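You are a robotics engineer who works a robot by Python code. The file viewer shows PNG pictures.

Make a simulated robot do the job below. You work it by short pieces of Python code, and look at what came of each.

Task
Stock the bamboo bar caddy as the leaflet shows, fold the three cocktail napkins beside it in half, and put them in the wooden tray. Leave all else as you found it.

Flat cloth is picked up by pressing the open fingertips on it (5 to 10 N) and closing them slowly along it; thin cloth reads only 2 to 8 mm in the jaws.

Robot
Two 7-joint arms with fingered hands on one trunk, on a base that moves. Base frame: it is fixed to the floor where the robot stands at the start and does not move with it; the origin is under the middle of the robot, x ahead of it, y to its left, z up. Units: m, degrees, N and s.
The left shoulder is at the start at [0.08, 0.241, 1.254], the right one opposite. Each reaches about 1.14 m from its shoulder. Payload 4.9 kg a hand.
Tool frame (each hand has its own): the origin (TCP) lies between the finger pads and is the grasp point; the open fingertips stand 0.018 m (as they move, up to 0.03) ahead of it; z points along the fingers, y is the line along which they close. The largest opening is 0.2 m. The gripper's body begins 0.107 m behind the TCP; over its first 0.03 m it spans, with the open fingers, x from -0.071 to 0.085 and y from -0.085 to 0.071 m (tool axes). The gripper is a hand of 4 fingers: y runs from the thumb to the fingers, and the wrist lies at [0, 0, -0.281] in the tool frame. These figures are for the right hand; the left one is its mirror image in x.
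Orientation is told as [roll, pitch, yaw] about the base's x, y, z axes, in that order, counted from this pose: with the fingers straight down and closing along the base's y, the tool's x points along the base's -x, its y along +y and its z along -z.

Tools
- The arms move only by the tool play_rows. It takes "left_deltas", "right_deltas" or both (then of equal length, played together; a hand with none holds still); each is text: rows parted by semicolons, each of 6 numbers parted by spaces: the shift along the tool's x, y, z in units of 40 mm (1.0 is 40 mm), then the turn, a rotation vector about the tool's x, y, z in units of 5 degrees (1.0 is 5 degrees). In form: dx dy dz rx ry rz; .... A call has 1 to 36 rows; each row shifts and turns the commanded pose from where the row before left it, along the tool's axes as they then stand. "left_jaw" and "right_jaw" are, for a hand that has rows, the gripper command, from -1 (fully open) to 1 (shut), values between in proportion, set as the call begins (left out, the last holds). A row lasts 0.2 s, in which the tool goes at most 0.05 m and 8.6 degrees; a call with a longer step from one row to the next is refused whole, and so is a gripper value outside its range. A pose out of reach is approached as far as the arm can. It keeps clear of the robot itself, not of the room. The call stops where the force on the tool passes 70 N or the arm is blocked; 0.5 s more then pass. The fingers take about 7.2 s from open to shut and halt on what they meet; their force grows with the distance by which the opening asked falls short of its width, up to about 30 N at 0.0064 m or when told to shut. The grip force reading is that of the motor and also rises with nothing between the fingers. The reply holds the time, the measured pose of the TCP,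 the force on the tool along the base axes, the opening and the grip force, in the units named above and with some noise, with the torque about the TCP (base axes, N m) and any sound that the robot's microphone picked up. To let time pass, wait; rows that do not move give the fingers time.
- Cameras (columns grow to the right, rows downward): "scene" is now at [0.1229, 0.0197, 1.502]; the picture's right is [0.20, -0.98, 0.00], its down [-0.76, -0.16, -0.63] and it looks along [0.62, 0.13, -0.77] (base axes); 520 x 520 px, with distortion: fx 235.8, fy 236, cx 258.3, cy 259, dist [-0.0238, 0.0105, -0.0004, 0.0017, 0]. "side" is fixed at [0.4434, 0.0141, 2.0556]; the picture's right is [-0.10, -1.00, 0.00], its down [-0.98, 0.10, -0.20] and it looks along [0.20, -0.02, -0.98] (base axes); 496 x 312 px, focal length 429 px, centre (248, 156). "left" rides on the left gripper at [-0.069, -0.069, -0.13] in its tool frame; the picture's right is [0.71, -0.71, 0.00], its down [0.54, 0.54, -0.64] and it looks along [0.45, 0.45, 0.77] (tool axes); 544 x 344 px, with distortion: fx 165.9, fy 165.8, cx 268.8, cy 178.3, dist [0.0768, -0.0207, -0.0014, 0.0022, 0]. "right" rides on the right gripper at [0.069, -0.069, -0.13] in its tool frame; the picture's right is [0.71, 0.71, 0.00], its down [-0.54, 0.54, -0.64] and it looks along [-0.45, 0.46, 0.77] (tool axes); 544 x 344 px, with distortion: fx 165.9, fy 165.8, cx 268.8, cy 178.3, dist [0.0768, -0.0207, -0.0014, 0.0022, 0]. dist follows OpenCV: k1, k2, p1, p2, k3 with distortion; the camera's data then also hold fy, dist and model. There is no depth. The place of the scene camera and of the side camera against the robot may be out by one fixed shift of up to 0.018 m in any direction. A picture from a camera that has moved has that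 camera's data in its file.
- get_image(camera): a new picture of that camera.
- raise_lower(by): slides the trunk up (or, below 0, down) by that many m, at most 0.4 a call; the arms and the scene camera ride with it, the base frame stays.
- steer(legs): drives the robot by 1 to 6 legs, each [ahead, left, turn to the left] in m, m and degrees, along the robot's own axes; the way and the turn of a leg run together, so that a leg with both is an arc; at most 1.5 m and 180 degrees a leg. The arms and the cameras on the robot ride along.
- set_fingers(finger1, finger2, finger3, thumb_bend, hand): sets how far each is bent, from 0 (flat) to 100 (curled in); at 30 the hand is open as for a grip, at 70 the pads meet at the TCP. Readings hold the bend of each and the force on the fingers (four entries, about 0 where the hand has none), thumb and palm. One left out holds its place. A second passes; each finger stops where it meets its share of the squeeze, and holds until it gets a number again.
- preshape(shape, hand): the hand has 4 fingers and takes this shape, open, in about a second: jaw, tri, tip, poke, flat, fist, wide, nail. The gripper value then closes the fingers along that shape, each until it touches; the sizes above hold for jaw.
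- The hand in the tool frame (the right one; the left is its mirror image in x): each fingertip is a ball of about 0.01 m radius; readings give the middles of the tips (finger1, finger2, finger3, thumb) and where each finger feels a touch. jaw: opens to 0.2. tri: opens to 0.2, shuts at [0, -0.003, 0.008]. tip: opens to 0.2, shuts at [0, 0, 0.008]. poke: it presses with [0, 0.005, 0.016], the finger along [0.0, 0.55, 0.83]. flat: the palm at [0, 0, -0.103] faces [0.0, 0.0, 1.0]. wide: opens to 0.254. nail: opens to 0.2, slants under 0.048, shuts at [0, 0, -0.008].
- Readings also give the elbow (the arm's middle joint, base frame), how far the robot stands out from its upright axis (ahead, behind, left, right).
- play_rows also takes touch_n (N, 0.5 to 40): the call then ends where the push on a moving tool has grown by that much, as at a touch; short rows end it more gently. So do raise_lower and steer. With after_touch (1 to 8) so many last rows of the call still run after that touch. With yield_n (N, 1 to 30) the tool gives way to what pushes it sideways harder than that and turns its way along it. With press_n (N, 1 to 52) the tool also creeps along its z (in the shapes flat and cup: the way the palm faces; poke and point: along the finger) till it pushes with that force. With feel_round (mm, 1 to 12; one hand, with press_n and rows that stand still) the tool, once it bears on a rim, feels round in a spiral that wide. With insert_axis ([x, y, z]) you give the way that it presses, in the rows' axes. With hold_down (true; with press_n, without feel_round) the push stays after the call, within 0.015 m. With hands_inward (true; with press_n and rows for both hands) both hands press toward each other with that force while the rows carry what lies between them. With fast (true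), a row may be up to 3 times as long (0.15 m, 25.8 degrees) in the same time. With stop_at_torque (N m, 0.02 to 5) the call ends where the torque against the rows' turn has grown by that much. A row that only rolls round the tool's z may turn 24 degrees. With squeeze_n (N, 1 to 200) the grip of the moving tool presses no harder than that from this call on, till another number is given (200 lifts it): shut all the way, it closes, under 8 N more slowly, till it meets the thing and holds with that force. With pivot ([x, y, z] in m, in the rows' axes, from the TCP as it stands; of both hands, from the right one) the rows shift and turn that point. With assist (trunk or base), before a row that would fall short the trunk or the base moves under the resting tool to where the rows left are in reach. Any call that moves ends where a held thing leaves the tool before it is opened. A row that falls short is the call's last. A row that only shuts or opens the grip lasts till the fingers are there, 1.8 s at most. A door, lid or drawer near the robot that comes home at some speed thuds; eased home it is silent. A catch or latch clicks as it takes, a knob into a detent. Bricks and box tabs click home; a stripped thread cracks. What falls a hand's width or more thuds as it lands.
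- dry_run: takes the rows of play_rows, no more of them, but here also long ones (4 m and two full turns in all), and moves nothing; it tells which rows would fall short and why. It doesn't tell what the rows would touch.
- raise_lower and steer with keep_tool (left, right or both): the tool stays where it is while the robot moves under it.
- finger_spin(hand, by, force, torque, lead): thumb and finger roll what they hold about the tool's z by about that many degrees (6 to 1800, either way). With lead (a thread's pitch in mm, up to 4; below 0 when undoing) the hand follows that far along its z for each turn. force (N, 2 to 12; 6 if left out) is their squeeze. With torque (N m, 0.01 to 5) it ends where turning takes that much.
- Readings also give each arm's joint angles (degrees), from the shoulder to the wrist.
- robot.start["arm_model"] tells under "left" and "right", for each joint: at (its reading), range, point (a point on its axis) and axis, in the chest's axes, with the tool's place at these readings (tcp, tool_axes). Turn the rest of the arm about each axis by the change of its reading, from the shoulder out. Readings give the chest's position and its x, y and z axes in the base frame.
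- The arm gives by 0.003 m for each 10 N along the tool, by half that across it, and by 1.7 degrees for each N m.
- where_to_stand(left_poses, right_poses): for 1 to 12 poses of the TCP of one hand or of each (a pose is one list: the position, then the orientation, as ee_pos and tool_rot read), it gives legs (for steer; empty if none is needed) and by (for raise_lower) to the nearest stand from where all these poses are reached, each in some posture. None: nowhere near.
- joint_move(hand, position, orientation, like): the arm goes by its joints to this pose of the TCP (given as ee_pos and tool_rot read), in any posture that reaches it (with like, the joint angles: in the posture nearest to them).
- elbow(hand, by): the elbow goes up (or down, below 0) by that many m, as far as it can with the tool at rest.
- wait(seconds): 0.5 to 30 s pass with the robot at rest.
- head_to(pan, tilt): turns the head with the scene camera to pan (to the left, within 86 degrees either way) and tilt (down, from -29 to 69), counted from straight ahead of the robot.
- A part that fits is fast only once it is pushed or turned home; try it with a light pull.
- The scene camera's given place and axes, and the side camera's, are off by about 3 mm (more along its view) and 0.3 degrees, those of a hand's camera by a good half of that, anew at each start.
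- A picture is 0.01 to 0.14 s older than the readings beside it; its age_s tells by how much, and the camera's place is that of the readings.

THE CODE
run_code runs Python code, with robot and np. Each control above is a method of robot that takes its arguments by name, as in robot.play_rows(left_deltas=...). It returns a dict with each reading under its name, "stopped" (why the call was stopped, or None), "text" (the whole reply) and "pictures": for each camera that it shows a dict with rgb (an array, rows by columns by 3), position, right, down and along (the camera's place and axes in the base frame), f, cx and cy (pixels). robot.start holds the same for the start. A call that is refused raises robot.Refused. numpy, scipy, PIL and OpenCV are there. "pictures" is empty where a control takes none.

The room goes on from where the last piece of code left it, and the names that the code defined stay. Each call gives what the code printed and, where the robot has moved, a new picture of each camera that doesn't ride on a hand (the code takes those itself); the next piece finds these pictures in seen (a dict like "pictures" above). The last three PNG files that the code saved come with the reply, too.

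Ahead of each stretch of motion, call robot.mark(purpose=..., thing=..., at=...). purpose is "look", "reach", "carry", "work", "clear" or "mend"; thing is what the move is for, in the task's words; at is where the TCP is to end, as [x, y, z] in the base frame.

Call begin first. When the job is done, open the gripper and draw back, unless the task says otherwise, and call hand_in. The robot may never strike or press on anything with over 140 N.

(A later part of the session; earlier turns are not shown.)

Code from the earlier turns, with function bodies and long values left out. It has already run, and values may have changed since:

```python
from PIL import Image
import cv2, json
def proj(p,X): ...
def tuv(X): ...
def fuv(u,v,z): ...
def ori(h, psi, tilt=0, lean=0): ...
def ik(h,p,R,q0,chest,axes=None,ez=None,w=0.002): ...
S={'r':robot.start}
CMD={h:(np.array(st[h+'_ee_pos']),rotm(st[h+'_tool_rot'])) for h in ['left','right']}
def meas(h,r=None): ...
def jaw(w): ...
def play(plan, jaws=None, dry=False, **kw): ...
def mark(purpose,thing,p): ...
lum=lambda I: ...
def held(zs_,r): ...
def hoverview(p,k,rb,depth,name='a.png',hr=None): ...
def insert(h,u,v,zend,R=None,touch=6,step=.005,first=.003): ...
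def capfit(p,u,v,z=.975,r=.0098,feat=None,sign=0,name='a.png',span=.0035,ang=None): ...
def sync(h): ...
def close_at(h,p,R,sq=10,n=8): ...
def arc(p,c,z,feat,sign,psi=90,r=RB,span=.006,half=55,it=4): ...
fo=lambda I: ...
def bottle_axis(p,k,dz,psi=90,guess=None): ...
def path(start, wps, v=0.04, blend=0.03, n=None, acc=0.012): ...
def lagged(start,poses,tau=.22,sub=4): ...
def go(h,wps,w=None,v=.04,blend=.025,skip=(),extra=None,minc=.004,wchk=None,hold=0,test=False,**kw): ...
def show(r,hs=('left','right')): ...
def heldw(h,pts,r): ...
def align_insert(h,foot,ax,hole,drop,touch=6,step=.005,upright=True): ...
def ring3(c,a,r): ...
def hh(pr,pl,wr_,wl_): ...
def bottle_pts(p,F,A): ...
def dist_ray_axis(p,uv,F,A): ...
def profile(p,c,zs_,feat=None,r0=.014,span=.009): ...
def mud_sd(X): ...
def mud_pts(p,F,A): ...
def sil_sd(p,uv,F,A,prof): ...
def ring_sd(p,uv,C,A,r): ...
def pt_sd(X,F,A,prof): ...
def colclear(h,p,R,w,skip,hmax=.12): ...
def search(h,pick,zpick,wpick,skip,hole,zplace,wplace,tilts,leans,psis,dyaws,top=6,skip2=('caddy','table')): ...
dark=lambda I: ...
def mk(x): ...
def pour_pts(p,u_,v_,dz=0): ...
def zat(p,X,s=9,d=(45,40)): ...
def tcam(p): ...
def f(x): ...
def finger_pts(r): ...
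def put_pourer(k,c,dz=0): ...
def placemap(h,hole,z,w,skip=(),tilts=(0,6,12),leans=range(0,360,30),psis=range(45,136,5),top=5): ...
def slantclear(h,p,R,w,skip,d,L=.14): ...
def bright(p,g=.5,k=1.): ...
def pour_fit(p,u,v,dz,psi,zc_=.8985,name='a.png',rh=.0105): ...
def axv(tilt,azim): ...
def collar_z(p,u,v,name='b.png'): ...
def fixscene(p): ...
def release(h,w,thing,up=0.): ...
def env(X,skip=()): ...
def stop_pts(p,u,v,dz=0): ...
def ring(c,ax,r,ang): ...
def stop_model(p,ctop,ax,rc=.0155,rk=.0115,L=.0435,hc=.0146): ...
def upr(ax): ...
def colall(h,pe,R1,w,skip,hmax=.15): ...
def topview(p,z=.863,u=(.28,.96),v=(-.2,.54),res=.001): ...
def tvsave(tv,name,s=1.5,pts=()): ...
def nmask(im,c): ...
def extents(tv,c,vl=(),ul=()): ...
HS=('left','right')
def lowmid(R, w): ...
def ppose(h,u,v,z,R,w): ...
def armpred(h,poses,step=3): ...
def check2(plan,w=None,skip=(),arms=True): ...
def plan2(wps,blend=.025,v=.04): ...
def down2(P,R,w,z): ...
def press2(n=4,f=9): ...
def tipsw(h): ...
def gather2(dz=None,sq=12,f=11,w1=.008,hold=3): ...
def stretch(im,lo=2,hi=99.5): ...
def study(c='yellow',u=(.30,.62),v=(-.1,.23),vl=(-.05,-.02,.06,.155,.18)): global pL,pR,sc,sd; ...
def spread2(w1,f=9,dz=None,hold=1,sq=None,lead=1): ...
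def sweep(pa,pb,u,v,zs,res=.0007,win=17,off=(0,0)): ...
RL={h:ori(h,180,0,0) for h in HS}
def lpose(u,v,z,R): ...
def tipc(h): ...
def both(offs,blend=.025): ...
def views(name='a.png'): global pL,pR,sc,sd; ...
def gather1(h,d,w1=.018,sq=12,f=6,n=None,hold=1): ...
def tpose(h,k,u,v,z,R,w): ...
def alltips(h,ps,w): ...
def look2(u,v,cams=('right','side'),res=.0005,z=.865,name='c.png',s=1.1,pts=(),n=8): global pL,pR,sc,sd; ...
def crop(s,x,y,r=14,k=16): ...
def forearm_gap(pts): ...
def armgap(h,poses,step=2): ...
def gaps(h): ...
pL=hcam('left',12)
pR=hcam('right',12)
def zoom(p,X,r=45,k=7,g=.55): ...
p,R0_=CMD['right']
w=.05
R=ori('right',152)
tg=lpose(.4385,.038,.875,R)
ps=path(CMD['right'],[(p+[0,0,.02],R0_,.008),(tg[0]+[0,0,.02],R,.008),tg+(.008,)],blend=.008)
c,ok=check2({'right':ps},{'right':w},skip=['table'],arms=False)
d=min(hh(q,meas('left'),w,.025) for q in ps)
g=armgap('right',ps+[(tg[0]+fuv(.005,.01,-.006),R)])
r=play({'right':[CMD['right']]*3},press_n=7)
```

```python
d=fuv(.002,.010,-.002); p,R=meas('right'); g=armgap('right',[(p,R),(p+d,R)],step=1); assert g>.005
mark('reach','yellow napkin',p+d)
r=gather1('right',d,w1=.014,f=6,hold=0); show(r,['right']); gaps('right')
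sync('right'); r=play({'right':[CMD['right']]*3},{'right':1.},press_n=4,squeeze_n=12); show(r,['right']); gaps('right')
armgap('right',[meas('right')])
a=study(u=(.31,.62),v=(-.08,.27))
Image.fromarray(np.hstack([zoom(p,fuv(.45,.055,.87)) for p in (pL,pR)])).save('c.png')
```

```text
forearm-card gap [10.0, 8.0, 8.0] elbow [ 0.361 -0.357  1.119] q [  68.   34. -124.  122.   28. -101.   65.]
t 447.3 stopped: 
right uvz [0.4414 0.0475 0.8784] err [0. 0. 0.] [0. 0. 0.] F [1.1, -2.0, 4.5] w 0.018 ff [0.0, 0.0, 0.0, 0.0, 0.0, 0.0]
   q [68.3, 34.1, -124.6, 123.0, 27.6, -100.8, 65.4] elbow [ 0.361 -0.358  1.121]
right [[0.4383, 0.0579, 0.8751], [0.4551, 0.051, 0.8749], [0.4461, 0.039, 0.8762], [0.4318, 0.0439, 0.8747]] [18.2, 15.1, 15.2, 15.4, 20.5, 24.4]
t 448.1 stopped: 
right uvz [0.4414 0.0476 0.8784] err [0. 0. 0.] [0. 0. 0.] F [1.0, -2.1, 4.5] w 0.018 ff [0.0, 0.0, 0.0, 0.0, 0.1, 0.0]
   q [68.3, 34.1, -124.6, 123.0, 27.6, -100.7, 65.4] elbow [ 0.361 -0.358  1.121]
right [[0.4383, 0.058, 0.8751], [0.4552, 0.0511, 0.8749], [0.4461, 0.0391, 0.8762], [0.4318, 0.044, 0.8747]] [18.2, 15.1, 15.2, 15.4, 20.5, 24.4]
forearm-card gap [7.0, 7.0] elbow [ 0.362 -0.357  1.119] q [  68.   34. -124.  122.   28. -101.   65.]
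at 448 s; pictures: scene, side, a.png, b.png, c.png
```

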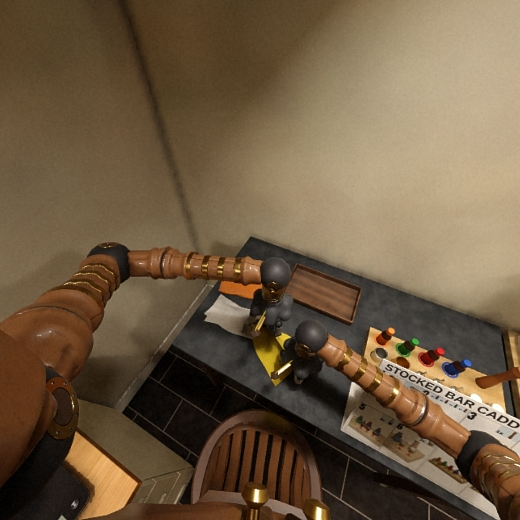

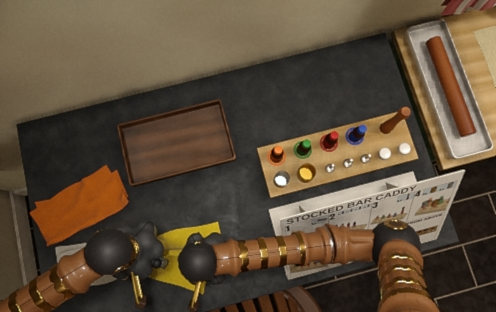

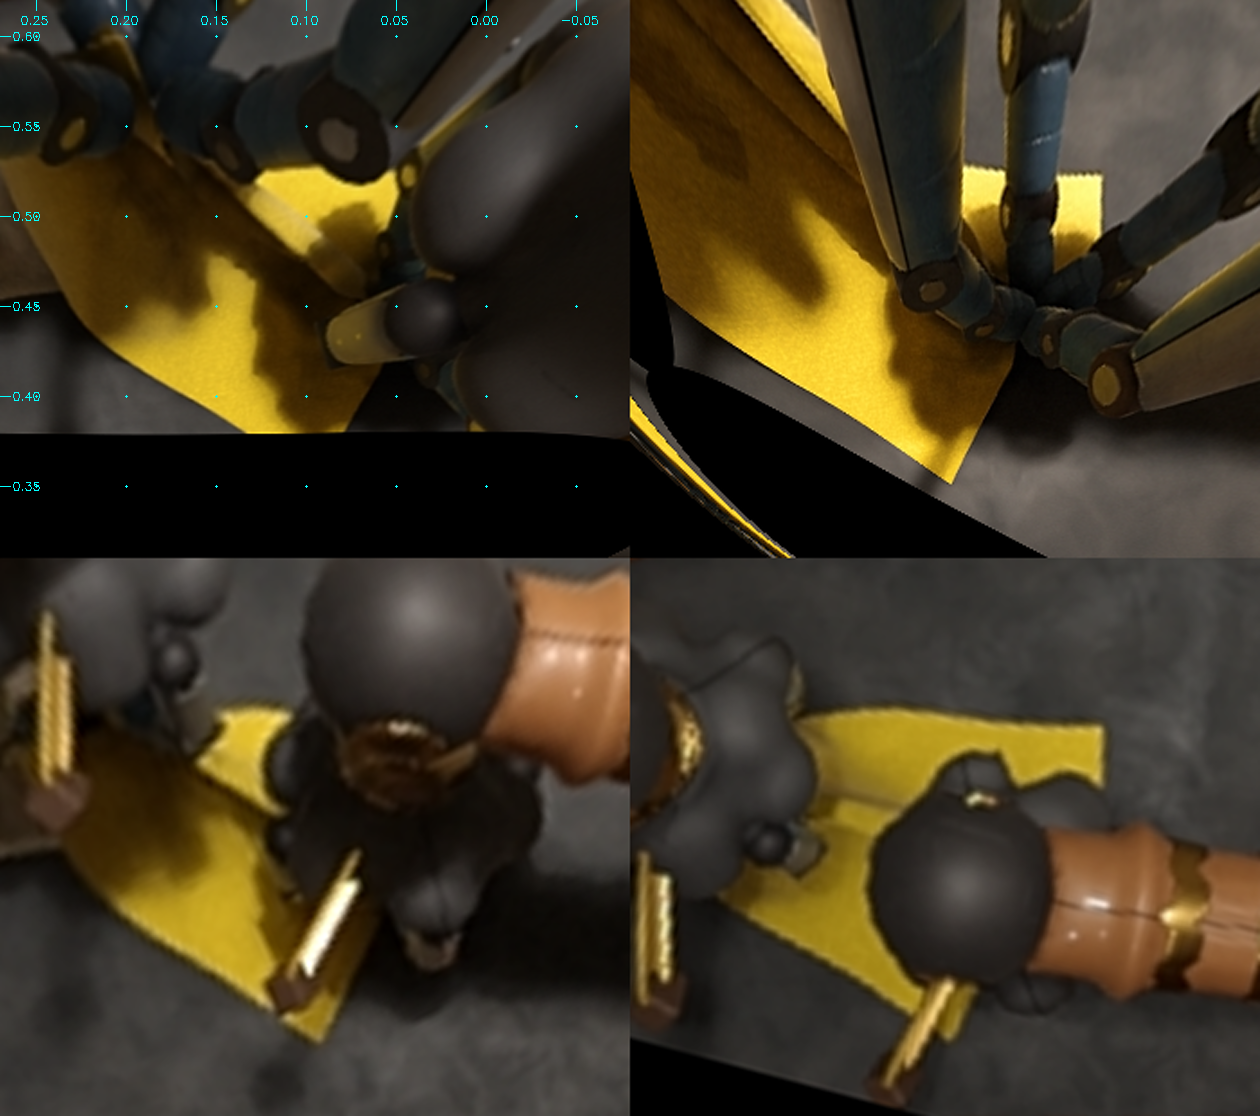

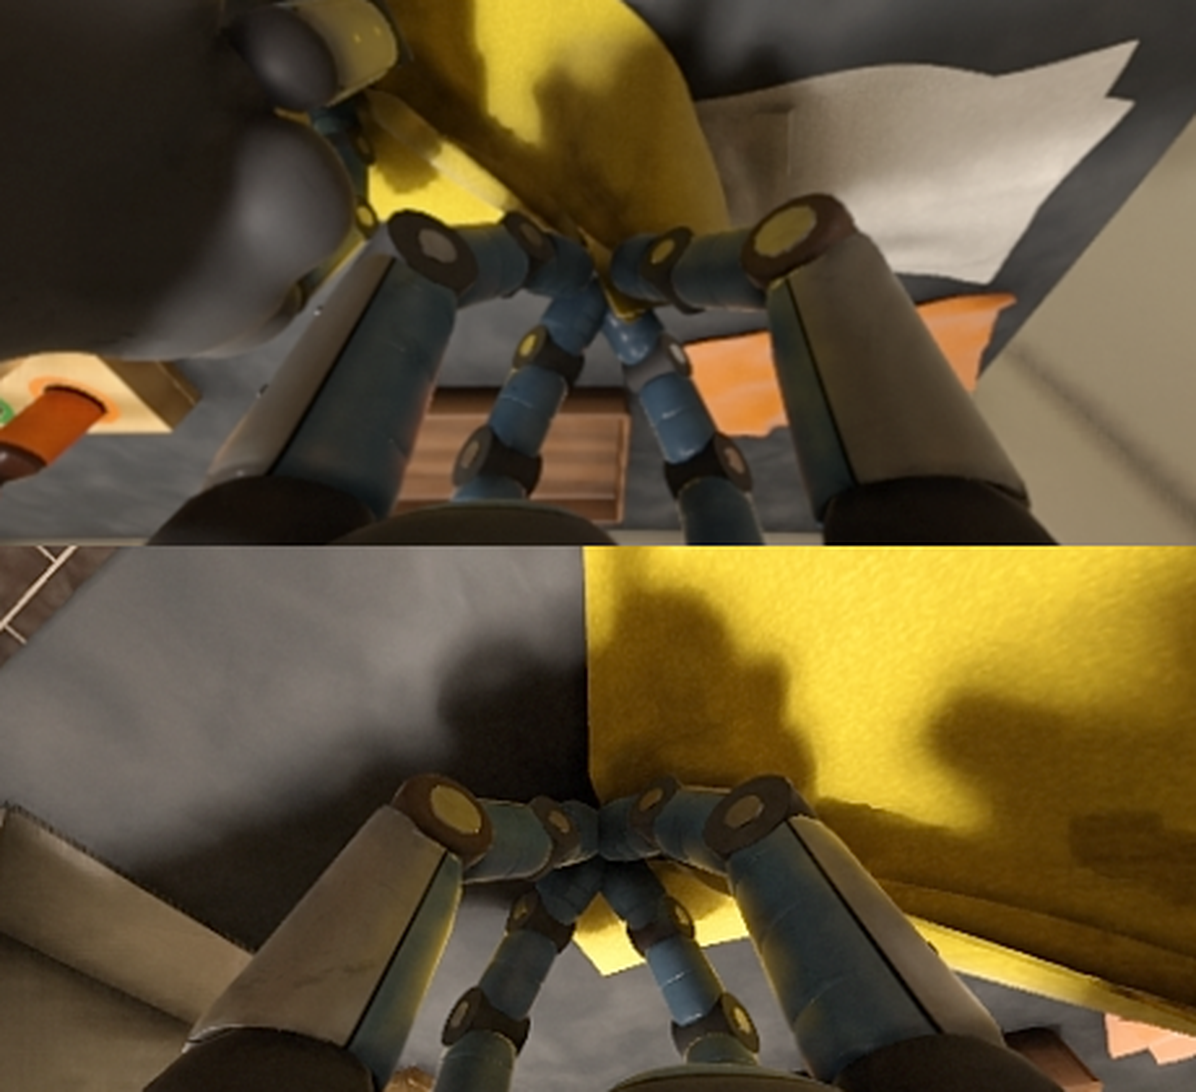

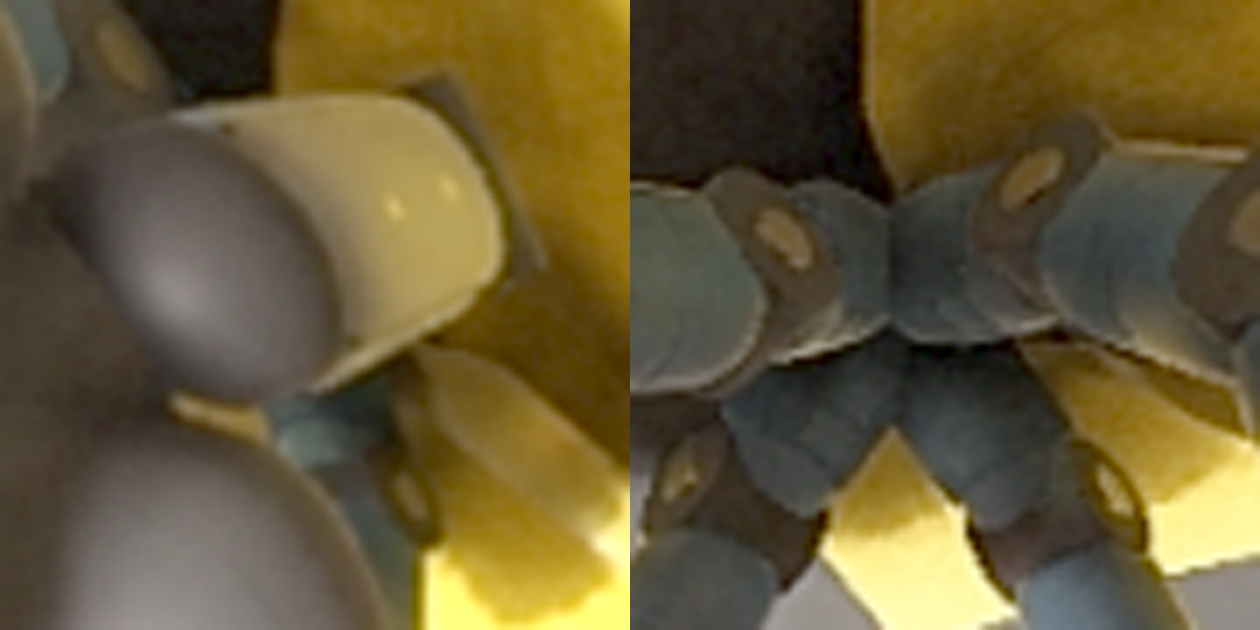

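```python
sync('right'); p,R=CMD['right']; tg=(p+fuv(-.002,-.006,.038),R); ps=path(CMD['right'],[tg+(.009,)])
c,ok=check2({'right':ps},skip=['table'],arms=False); g=armgap('right',ps); d=min(hh(q,meas('left'),.018,.025) for q in ps); print(d); assert ok and g>.005 and d>.008
mark('work','yellow napkin',tg[0])
r=play({'right':ps}); show(r,['right']); gaps('right'); armgap('right',[meas('right')])
a=study(u=(.31,.62),v=(-.08,.27))
```

```text
right 5 rows [('card', 106), ('easel', 125), ('caddy', 152), ('tray', 167)] 
every row is in reach
forearm-card gap [9.0, 12.0, 14.0, 14.0] elbow [ 0.364 -0.358  1.121] q [  68.   34. -122.  127.   30. -106.   66.]
0.014150933341009213
t 449.4 stopped: 
right uvz [0.4391 0.042  0.9158] err [-0.4  0.3 -0.6] [0.  0.1 0. ] F [0.5, -1.3, 1.0] w 0.0178 ff [0.0, 0.0, 0.0, 0.0, 0.1, 0.0]
   q [68.3, 34.6, -122.3, 127.8, 29.4, -105.4, 66.2] elbow [ 0.364 -0.361  1.123]
right [[0.4365, 0.052, 0.9118], [0.4528, 0.0456, 0.9123], [0.4426, 0.0336, 0.9125], [0.4295, 0.0384, 0.9121]] [17.6, 15.7, 14.0, 15.3, 19.4, 24.4]
forearm-card gap [14.0, 14.0] elbow [ 0.365 -0.359  1.122] q [  68.   34. -122.  127.   30. -106.   66.]
at 450 s; pictures: scene, side, a.png, b.png
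```

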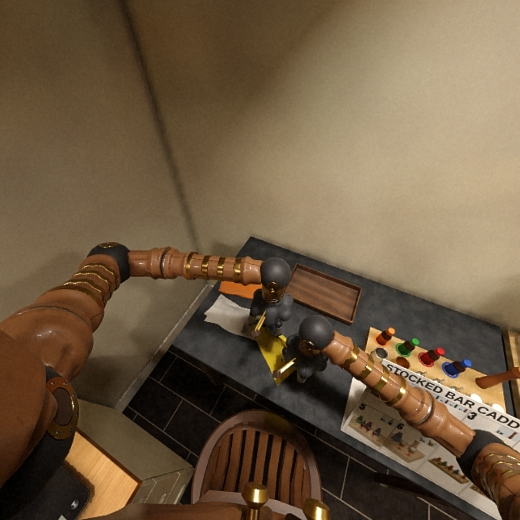

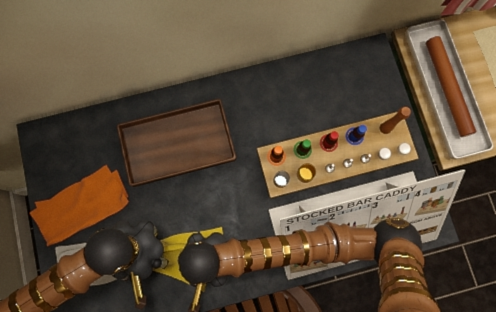

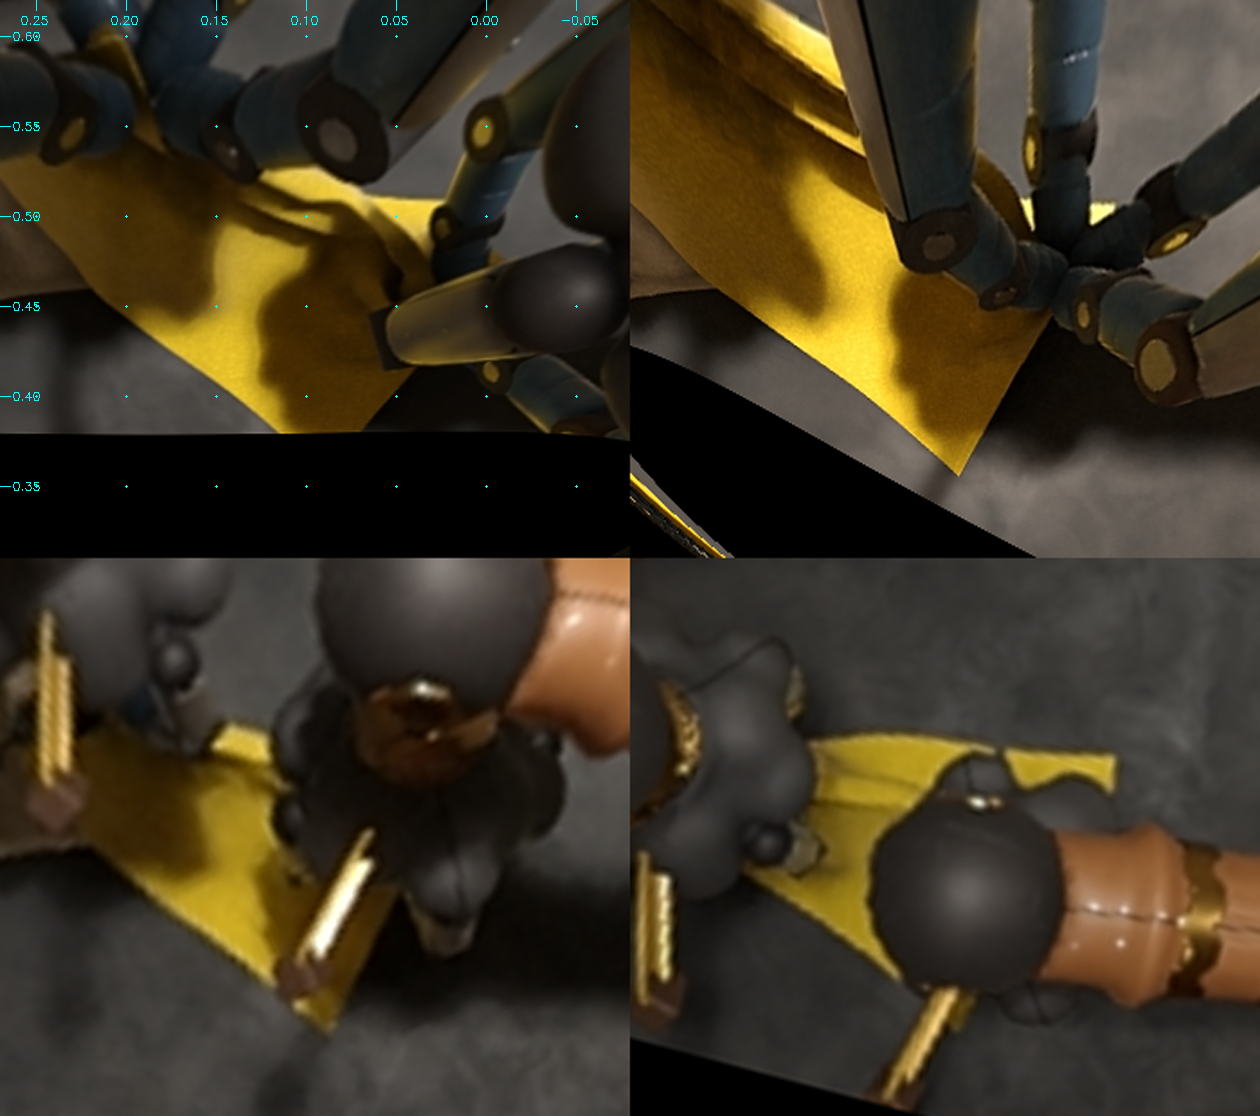

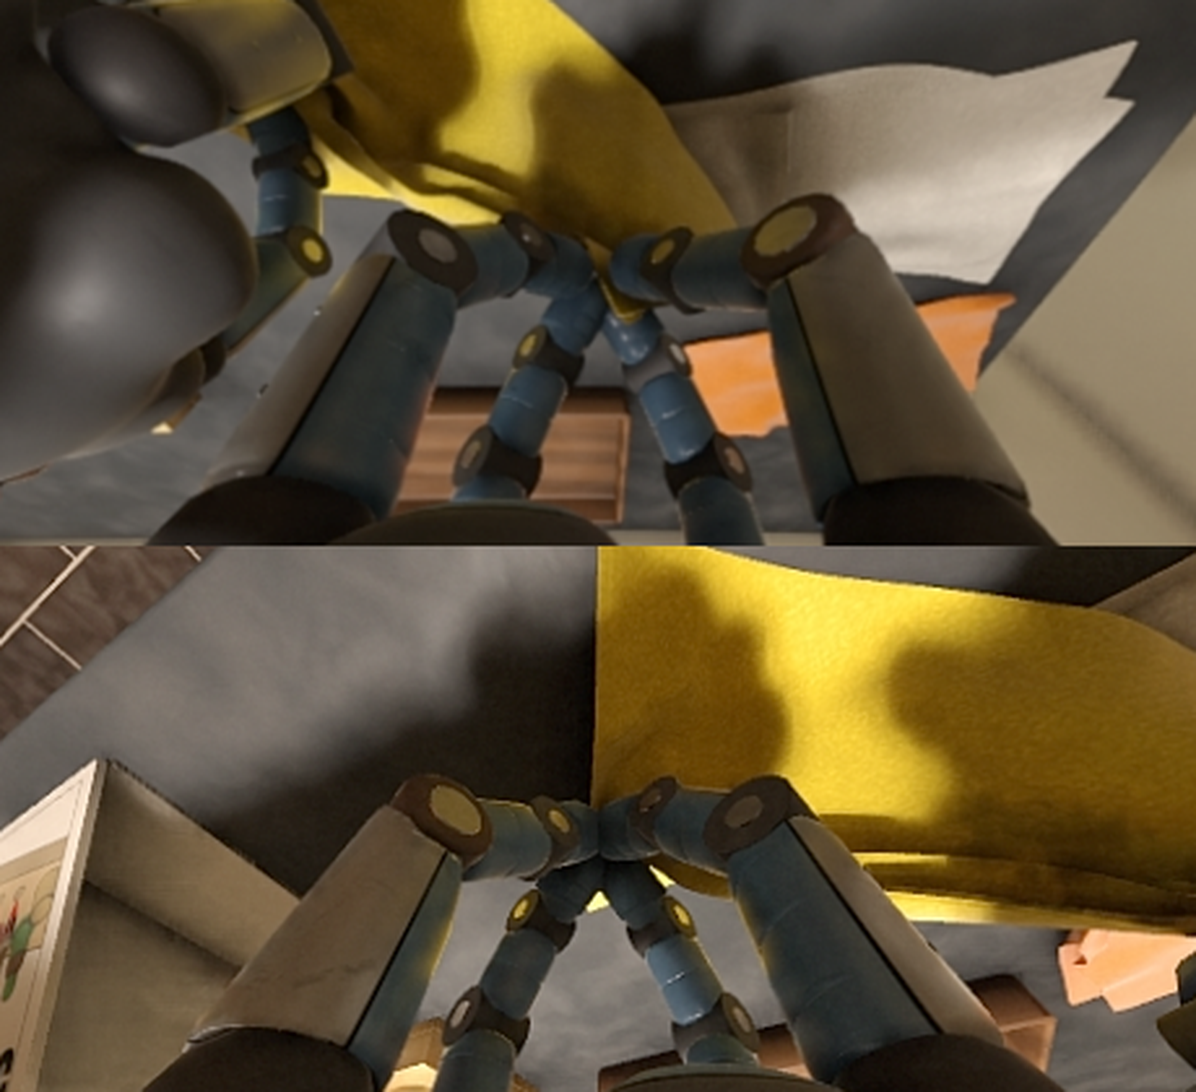

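```python
r=S['r']; q0=np.array(r['right_joint angles']); p,R=meas('right')
for (uu,vv,zz,psi) in ((.435,.03,.95,152),(.435,.02,.98,160),(.435,.01,1.0,165),(.435,.01,1.03,170),(.50,.0,1.0,180),(.58,-.01,.89,180),(.60,-.02,.88,180),(.63,-.02,.88,180)):
    out=[]; q=q0
    for ez in (1.13,1.15,1.17,1.19,1.21,1.24,1.27,1.3):
        q,e,pts=ik('right',fuv(uu,vv,zz),ori('right',psi),q,r['chest position'],r['chest axes'],ez=ez,w=.0005)
        out.append('%.2f/%.2f g%d q6 %d q4 %d'%(pts[3][2],tuv(pts[3])[0],forearm_gap(pts)*1e3,q[5],q[3]))
    print((uu,vv,zz),out)
```

```text
(0.435, 0.03, 0.95) ['1.13/0.37 g17 q6 -108 q4 131', '1.15/0.40 g5 q6 -105 q4 131', '1.17/0.43 g0 q6 -102 q4 131', '1.19/0.46 g7 q6 -99 q4 131', '1.21/0.48 g20 q6 -97 q4 131', '1.24/0.51 g45 q6 -92 q4 131', '1.27/0.54 g61 q6 -88 q4 131', '1.30/0.56 g75 q6 -84 q4 131']
(0.435, 0.02, 0.98) ['1.13/0.37 g22 q6 -113 q4 135', '1.15/0.40 g12 q6 -110 q4 135', '1.17/0.43 g9 q6 -107 q4 135', '1.19/0.45 g11 q6 -104 q4 135', '1.21/0.47 g26 q6 -101 q4 135', '1.24/0.50 g54 q6 -96 q4 135', '1.27/0.53 g78 q6 -92 q4 135', '1.30/0.55 g92 q6 -88 q4 135']
(0.435, 0.01, 1.0) ['1.14/0.38 g23 q6 -114 q4 138', '1.15/0.40 g18 q6 -112 q4 138', '1.17/0.42 g12 q6 -109 q4 138', '1.19/0.45 g13 q6 -106 q4 138', '1.21/0.47 g26 q6 -103 q4 138', '1.24/0.50 g57 q6 -99 q4 138', '1.27/0.52 g84 q6 -95 q4 138', '1.30/0.54 g104 q6 -90 q4 138']
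(0.435, 0.01, 1.03) ['1.16/0.42 g8 q6 -114 q4 140', '1.16/0.42 g8 q6 -114 q4 140', '1.17/0.43 g6 q6 -113 q4 140', '1.19/0.45 g10 q6 -110 q4 140', '1.21/0.47 g26 q6 -107 q4 140', '1.24/0.50 g57 q6 -103 q4 140', '1.27/0.52 g92 q6 -99 q4 140', '1.30/0.54 g119 q6 -94 q4 140']
(0.5, 0.0, 1.0) ['1.14/0.38 g3 q6 -114 q4 132', '1.15/0.40 g3 q6 -112 q4 132', '1.17/0.42 g8 q6 -109 q4 132', '1.19/0.44 g15 q6 -106 q4 132', '1.21/0.46 g27 q6 -103 q4 132', '1.24/0.49 g56 q6 -99 q4 132', '1.27/0.51 g89 q6 -94 q4 132', '1.30/0.53 g111 q6 -90 q4 132']
(0.58, -0.01, 0.89) ['1.13/0.37 g-45 q6 -100 q4 113', '1.15/0.40 g-40 q6 -97 q4 113', '1.17/0.42 g-25 q6 -94 q4 113', '1.19/0.44 g-6 q6 -91 q4 113', '1.21/0.46 g13 q6 -88 q4 113', '1.24/0.49 g44 q6 -84 q4 113', '1.27/0.51 g63 q6 -79 q4 113', '1.30/0.54 g75 q6 -75 q4 113']
(0.6, -0.02, 0.88) ['1.13/0.37 g-48 q6 -99 q4 110', '1.15/0.40 g-44 q6 -96 q4 110', '1.17/0.42 g-27 q6 -93 q4 110', '1.19/0.44 g-7 q6 -90 q4 110', '1.21/0.46 g12 q6 -87 q4 110', '1.24/0.49 g44 q6 -82 q4 110', '1.27/0.51 g70 q6 -78 q4 110', '1.30/0.53 g81 q6 -73 q4 110']
(0.63, -0.02, 0.88) ['1.13/0.39 g-49 q6 -98 q4 106', '1.15/0.41 g-42 q6 -96 q4 106', '1.17/0.43 g-24 q6 -93 q4 106', '1.19/0.45 g-4 q6 -90 q4 106', '1.21/0.47 g17 q6 -87 q4 106', '1.24/0.49 g49 q6 -82 q4 106', '1.27/0.52 g81 q6 -78 q4 106', '1.30/0.54 g100 q6 -73 q4 106']
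at 450 s; pictures: none, as the robot has not moved
```

```python
sync('right'); p,R=CMD['right']; tg=(fuv(.426,.016,.992),ori('right',166)); ps=path(CMD['right'],[(p+fuv(-.01,-.012,.035),R,.012),tg+(.014,)],blend=.02)
c,ok=check2({'right':ps},skip=['table'],arms=False); g=armgap('right',ps); d=min(hh(q,meas('left'),.018,.025) for q in ps); print(d); assert ok and g>.008 and d>.008
mark('work','yellow napkin',tg[0])
r=play({'right':ps}); show(r,['right']); gaps('right'); armgap('right',[meas('right')])
q=np.array(r['right_joint angles']); gg=[]
for ez in np.arange(r['right_elbow'][2],1.29,.015):
    q,e,pts=ik('right',*meas('right'),q,r['chest position'],r['chest axes'],ez=ez,w=.0005); gg.append(forearm_gap(pts))
print(np.round(np.array(gg)*1e3))
if min(gg)>.008:
    r=robot.elbow(hand='right',by=float(1.285-r['right_elbow'][2])); S['r']=r; show(r); gaps('right'); armgap('right',[meas('right')])
a=study(u=(.31,.62),v=(-.08,.27))
```

```text
right 10 rows [('card', 85), ('easel', 139), ('caddy', 160), ('tray', 179)] 
every row is in reach
forearm-card gap [16.0, 21.0, 22.0, 21.0, 20.0, 20.0] elbow [ 0.393 -0.377  1.144] q [  66.   39. -117.  138.   37. -113.   58.]
0.019371483295748754
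t 451.9 stopped: 
right uvz [0.4261 0.016  0.9917] err [ 0.1  0.  -0.3] [ 0.  -0.1  0.1] F [1.3, -1.2, 1.2] w 0.0178 ff [0.1, 0.0, 0.0, 0.0, 0.0, 0.1]
   q [54.9, 54.8, -118.5, 138.4, 46.6, -100.0, 72.9] elbow [ 0.49  -0.391  1.231]
right [[0.4211, 0.0251, 0.9877], [0.4385, 0.0229, 0.9882], [0.4316, 0.0088, 0.9884], [0.4177, 0.0103, 0.988]] [17.6, 15.7, 14.0, 15.3, 19.4, 24.4]
forearm-card gap [47.0, 47.0] elbow [ 0.492 -0.391  1.23 ] q [  55.   55. -118.  138.   47. -100.   73.]
[48. 62. 75. 87.]
t 453.0 stopped: 
left uvz [0.5004 0.1852 0.9896] err [ 0.4  0.3 -0.4] [-0.1 -0.   0. ] F [-1.1, 1.0, -0.7] w 0.0248 ff [0.0, 0.0, 0.0, 0.0, 0.0, 0.0]
   q [38.9, 62.0, -106.9, 121.6, 57.4, -91.6, 26.5] elbow [0.331 0.564 1.283]
right uvz [0.4265 0.016  0.9914] err [ 0.5  0.  -0.6] [ 0.  -0.2  0.2] F [0.2, -1.3, 1.0] w 0.0178 ff [0.0, 0.0, 0.1, 0.0, 0.0, 0.0]
   q [49.2, 63.4, -120.2, 138.4, 50.4, -92.3, 80.0] elbow [ 0.538 -0.382  1.285]
right [[0.4215, 0.0251, 0.9874], [0.439, 0.0228, 0.9879], [0.432, 0.0087, 0.9881], [0.418, 0.0102, 0.9877]] [17.6, 15.7, 14.0, 15.3, 19.4, 24.4]
forearm-card gap [92.0, 92.0] elbow [ 0.54  -0.382  1.284] q [  49.   63. -120.  138.   51.  -92.   80.]
at 453 s; pictures: scene, side, a.png, b.png
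```

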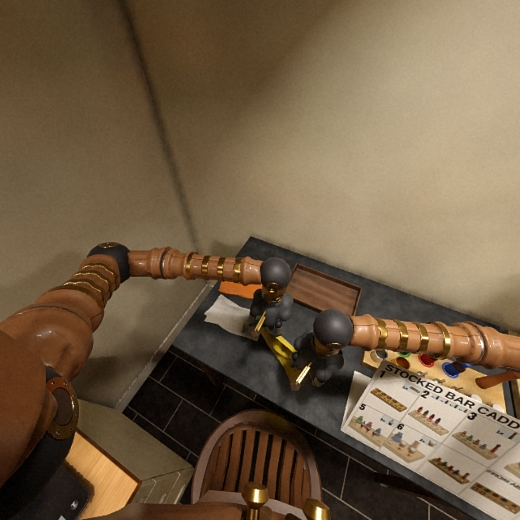

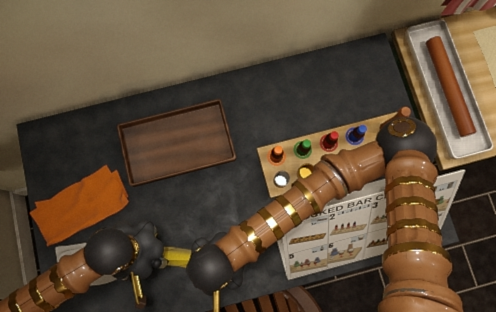

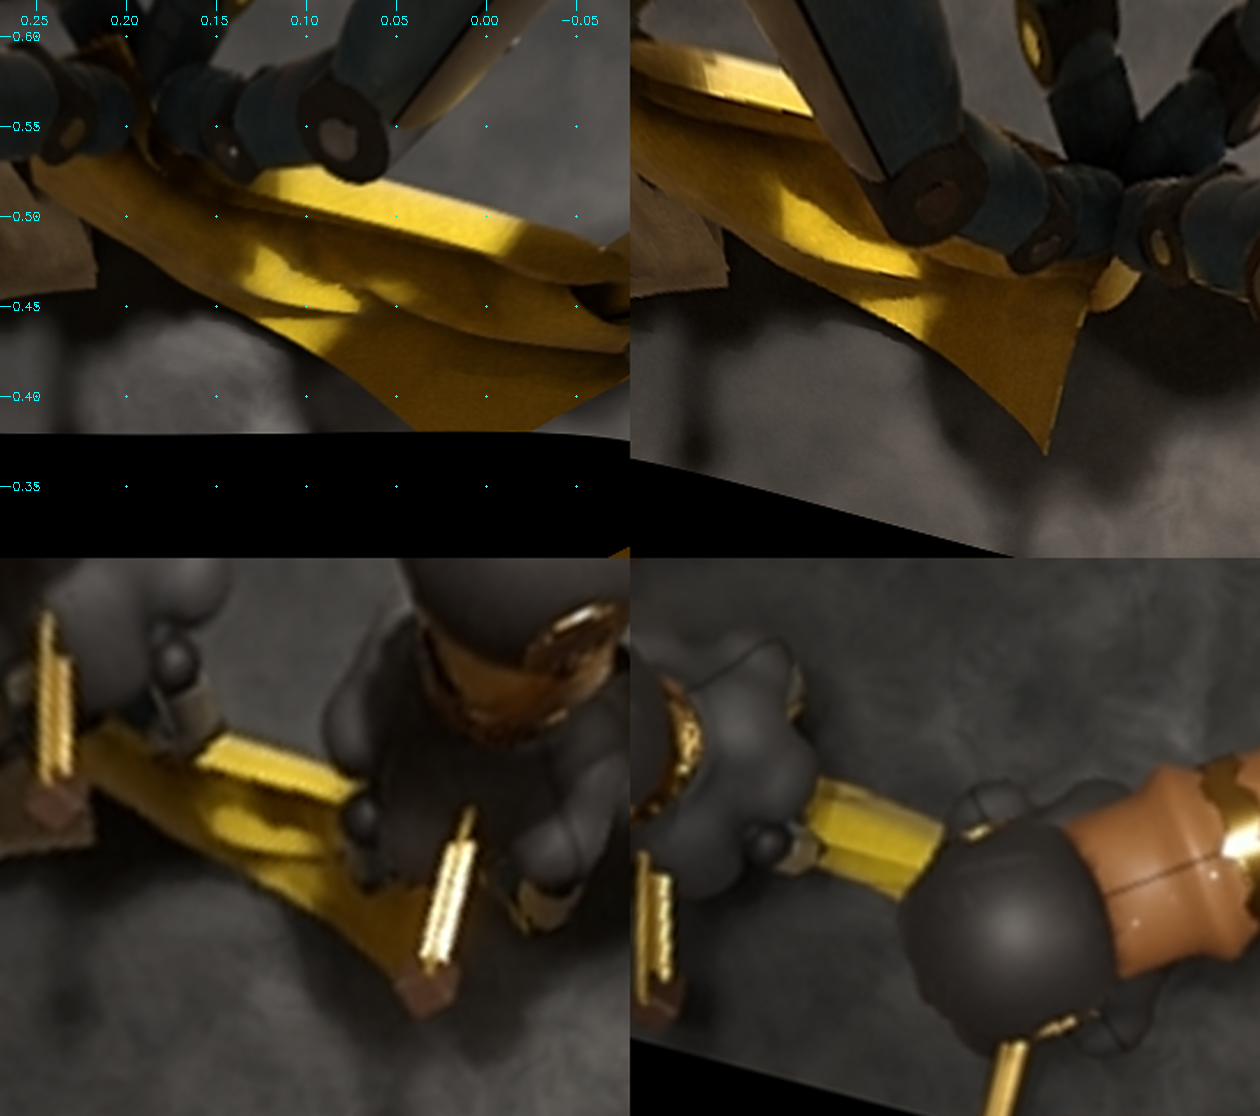

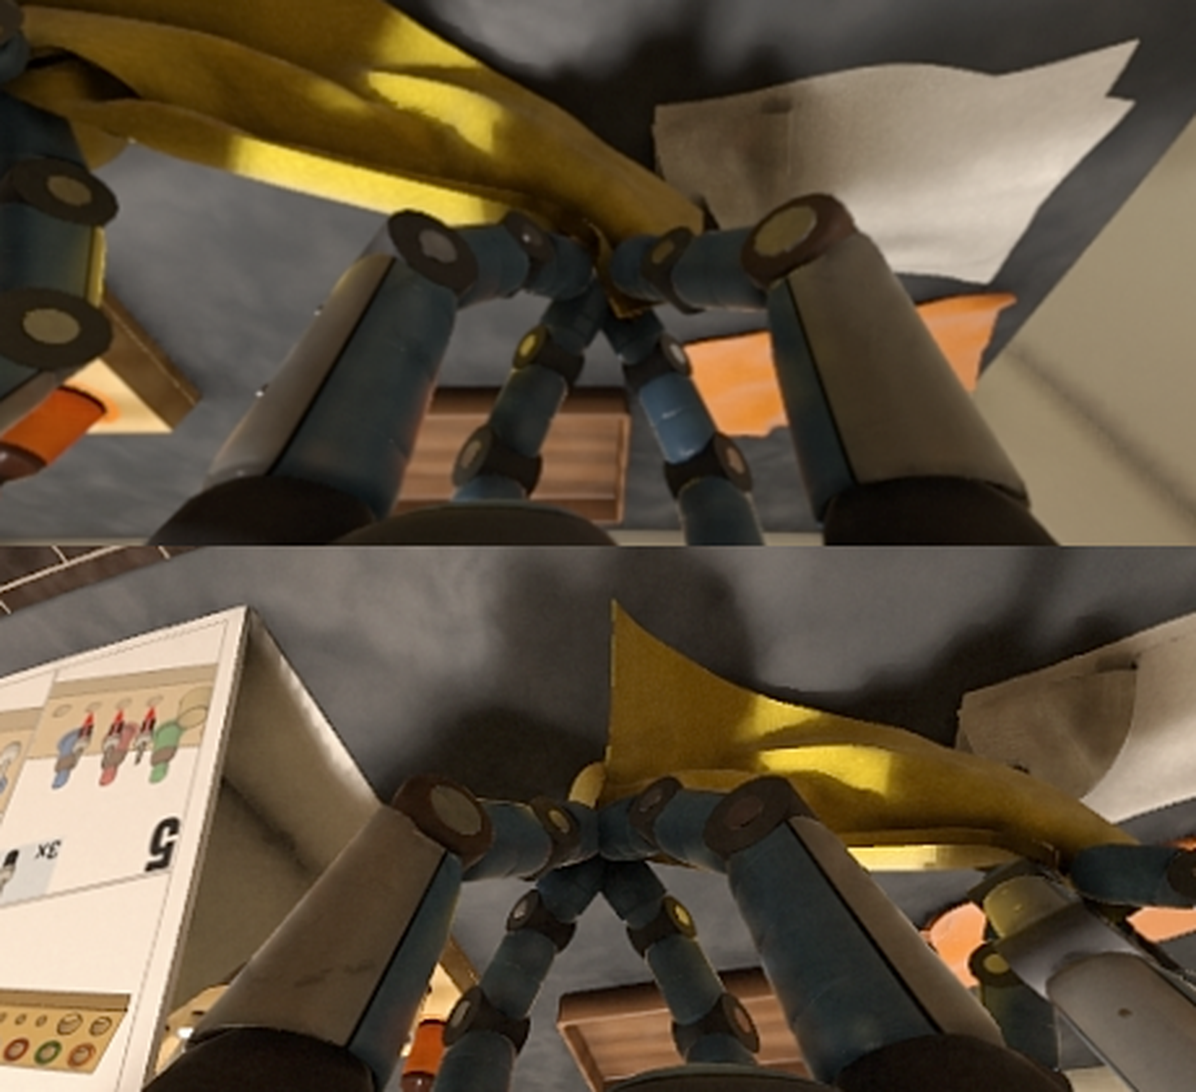

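```python
for h in HS: sync(h)
Rr=ori('right',178); Rl=RL['left']
prof=[(.436,1.0,.02),(.465,.972,.018),(.52,.955,.018),(.57,.918,.018),(.597,.893,.012)]
PL=plan2({'left':[(fuv(u+.005,.160,z),Rl,s) for u,z,s in prof],'right':[(fuv(u,-.028,z),Rr,s) for u,z,s in prof]},blend=.02)
# keep the two hands abreast once they are in line
A=plan2({'left':[(fuv(prof[0][0]+.005,.160,1.0),Rl,.02)],'right':[(fuv(prof[0][0],-.028,1.0),Rr,.02)]})
pr=path(A['right'][-1],[(fuv(u,-.028,z),Rr,s) for u,z,s in prof[1:]],blend=.025)
PL={'right':A['right']+pr,'left':A['left']+[(p+fuv(.005,.188,0),Rl) for p,R in pr]}
c,ok=check2(PL,skip=['table']); g=armgap('right',PL['right']); assert ok and c>.01 and g>.02
mark('work','yellow napkin',PL['right'][-1][0])
r=play({h:A[h] for h in HS}); show(r); gaps('left'); gaps('right')
a=study(u=(.31,.62),v=(-.08,.27))
```

```text
right 18 rows [('card', 36), ('tray', 38), ('caddy', 72), ('steel', 84)] (array([  52.,   69., -122.,  113.,   57.,  -72.,   44.]), array([ 0.545, -0.412,  1.323]), [('tray', 32), ('card', 36), ('caddy', 66)])
left 18 rows [('tray', 33), ('card', 224), ('easel', 249), ('caddy', 251)] (array([  28.,   58., -104.,   96.,   56.,  -81.,   16.]), array([0.373, 0.495, 1.259]), [('tray', 29), ('card', 224), ('easel', 245)])
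hand-hand 41
every row is in reach
forearm-card gap [96.0, 107.0, 114.0, 99.0, 91.0, 90.0, 88.0, 87.0, 89.0, 90.0] elbow [ 0.545 -0.412  1.323] q [  52.   69. -122.  113.   57.  -72.   44.]
t 454.4 stopped: 
left uvz [0.4406 0.1591 1.    ] err [-0.2 -1.   0. ] [ 0.1 -0.3  0.3] F [-1.4, -0.5, -0.8] w 0.0248 ff [0.0, 0.0, 0.0, 0.0, 0.0, 0.0]
   q [39.2, 60.0, -109.8, 129.3, 55.0, -95.0, 33.5] elbow [0.323 0.558 1.269]
right uvz [ 0.4351 -0.0281  1.0002] err [-0.9 -0.3  0.2] [-0.1  0.5 -0.2] F [-0.4, -0.5, 0.3] w 0.0178 ff [0.1, 0.1, 0.0, 0.0, 0.1, 0.0]
   q [54.4, 70.5, -123.6, 141.5, 51.8, -86.0, 66.1] elbow [ 0.537 -0.428  1.334]
left [[0.4274, 0.1479, 0.9958], [0.44, 0.1549, 0.9941], [0.4456, 0.1681, 0.9936], [0.4263, 0.1736, 0.9953]] [14.5, 14.3, 20.1, 25.7, 27.2, 23.2]
right [[0.4282, -0.0202, 0.9963], [0.4458, -0.0187, 0.9967], [0.442, -0.034, 0.9968], [0.428, -0.0355, 0.9965]] [17.6, 15.7, 14.0, 15.3, 19.4, 24.4]
at 455 s; pictures: scene, side, a.png, b.png
```

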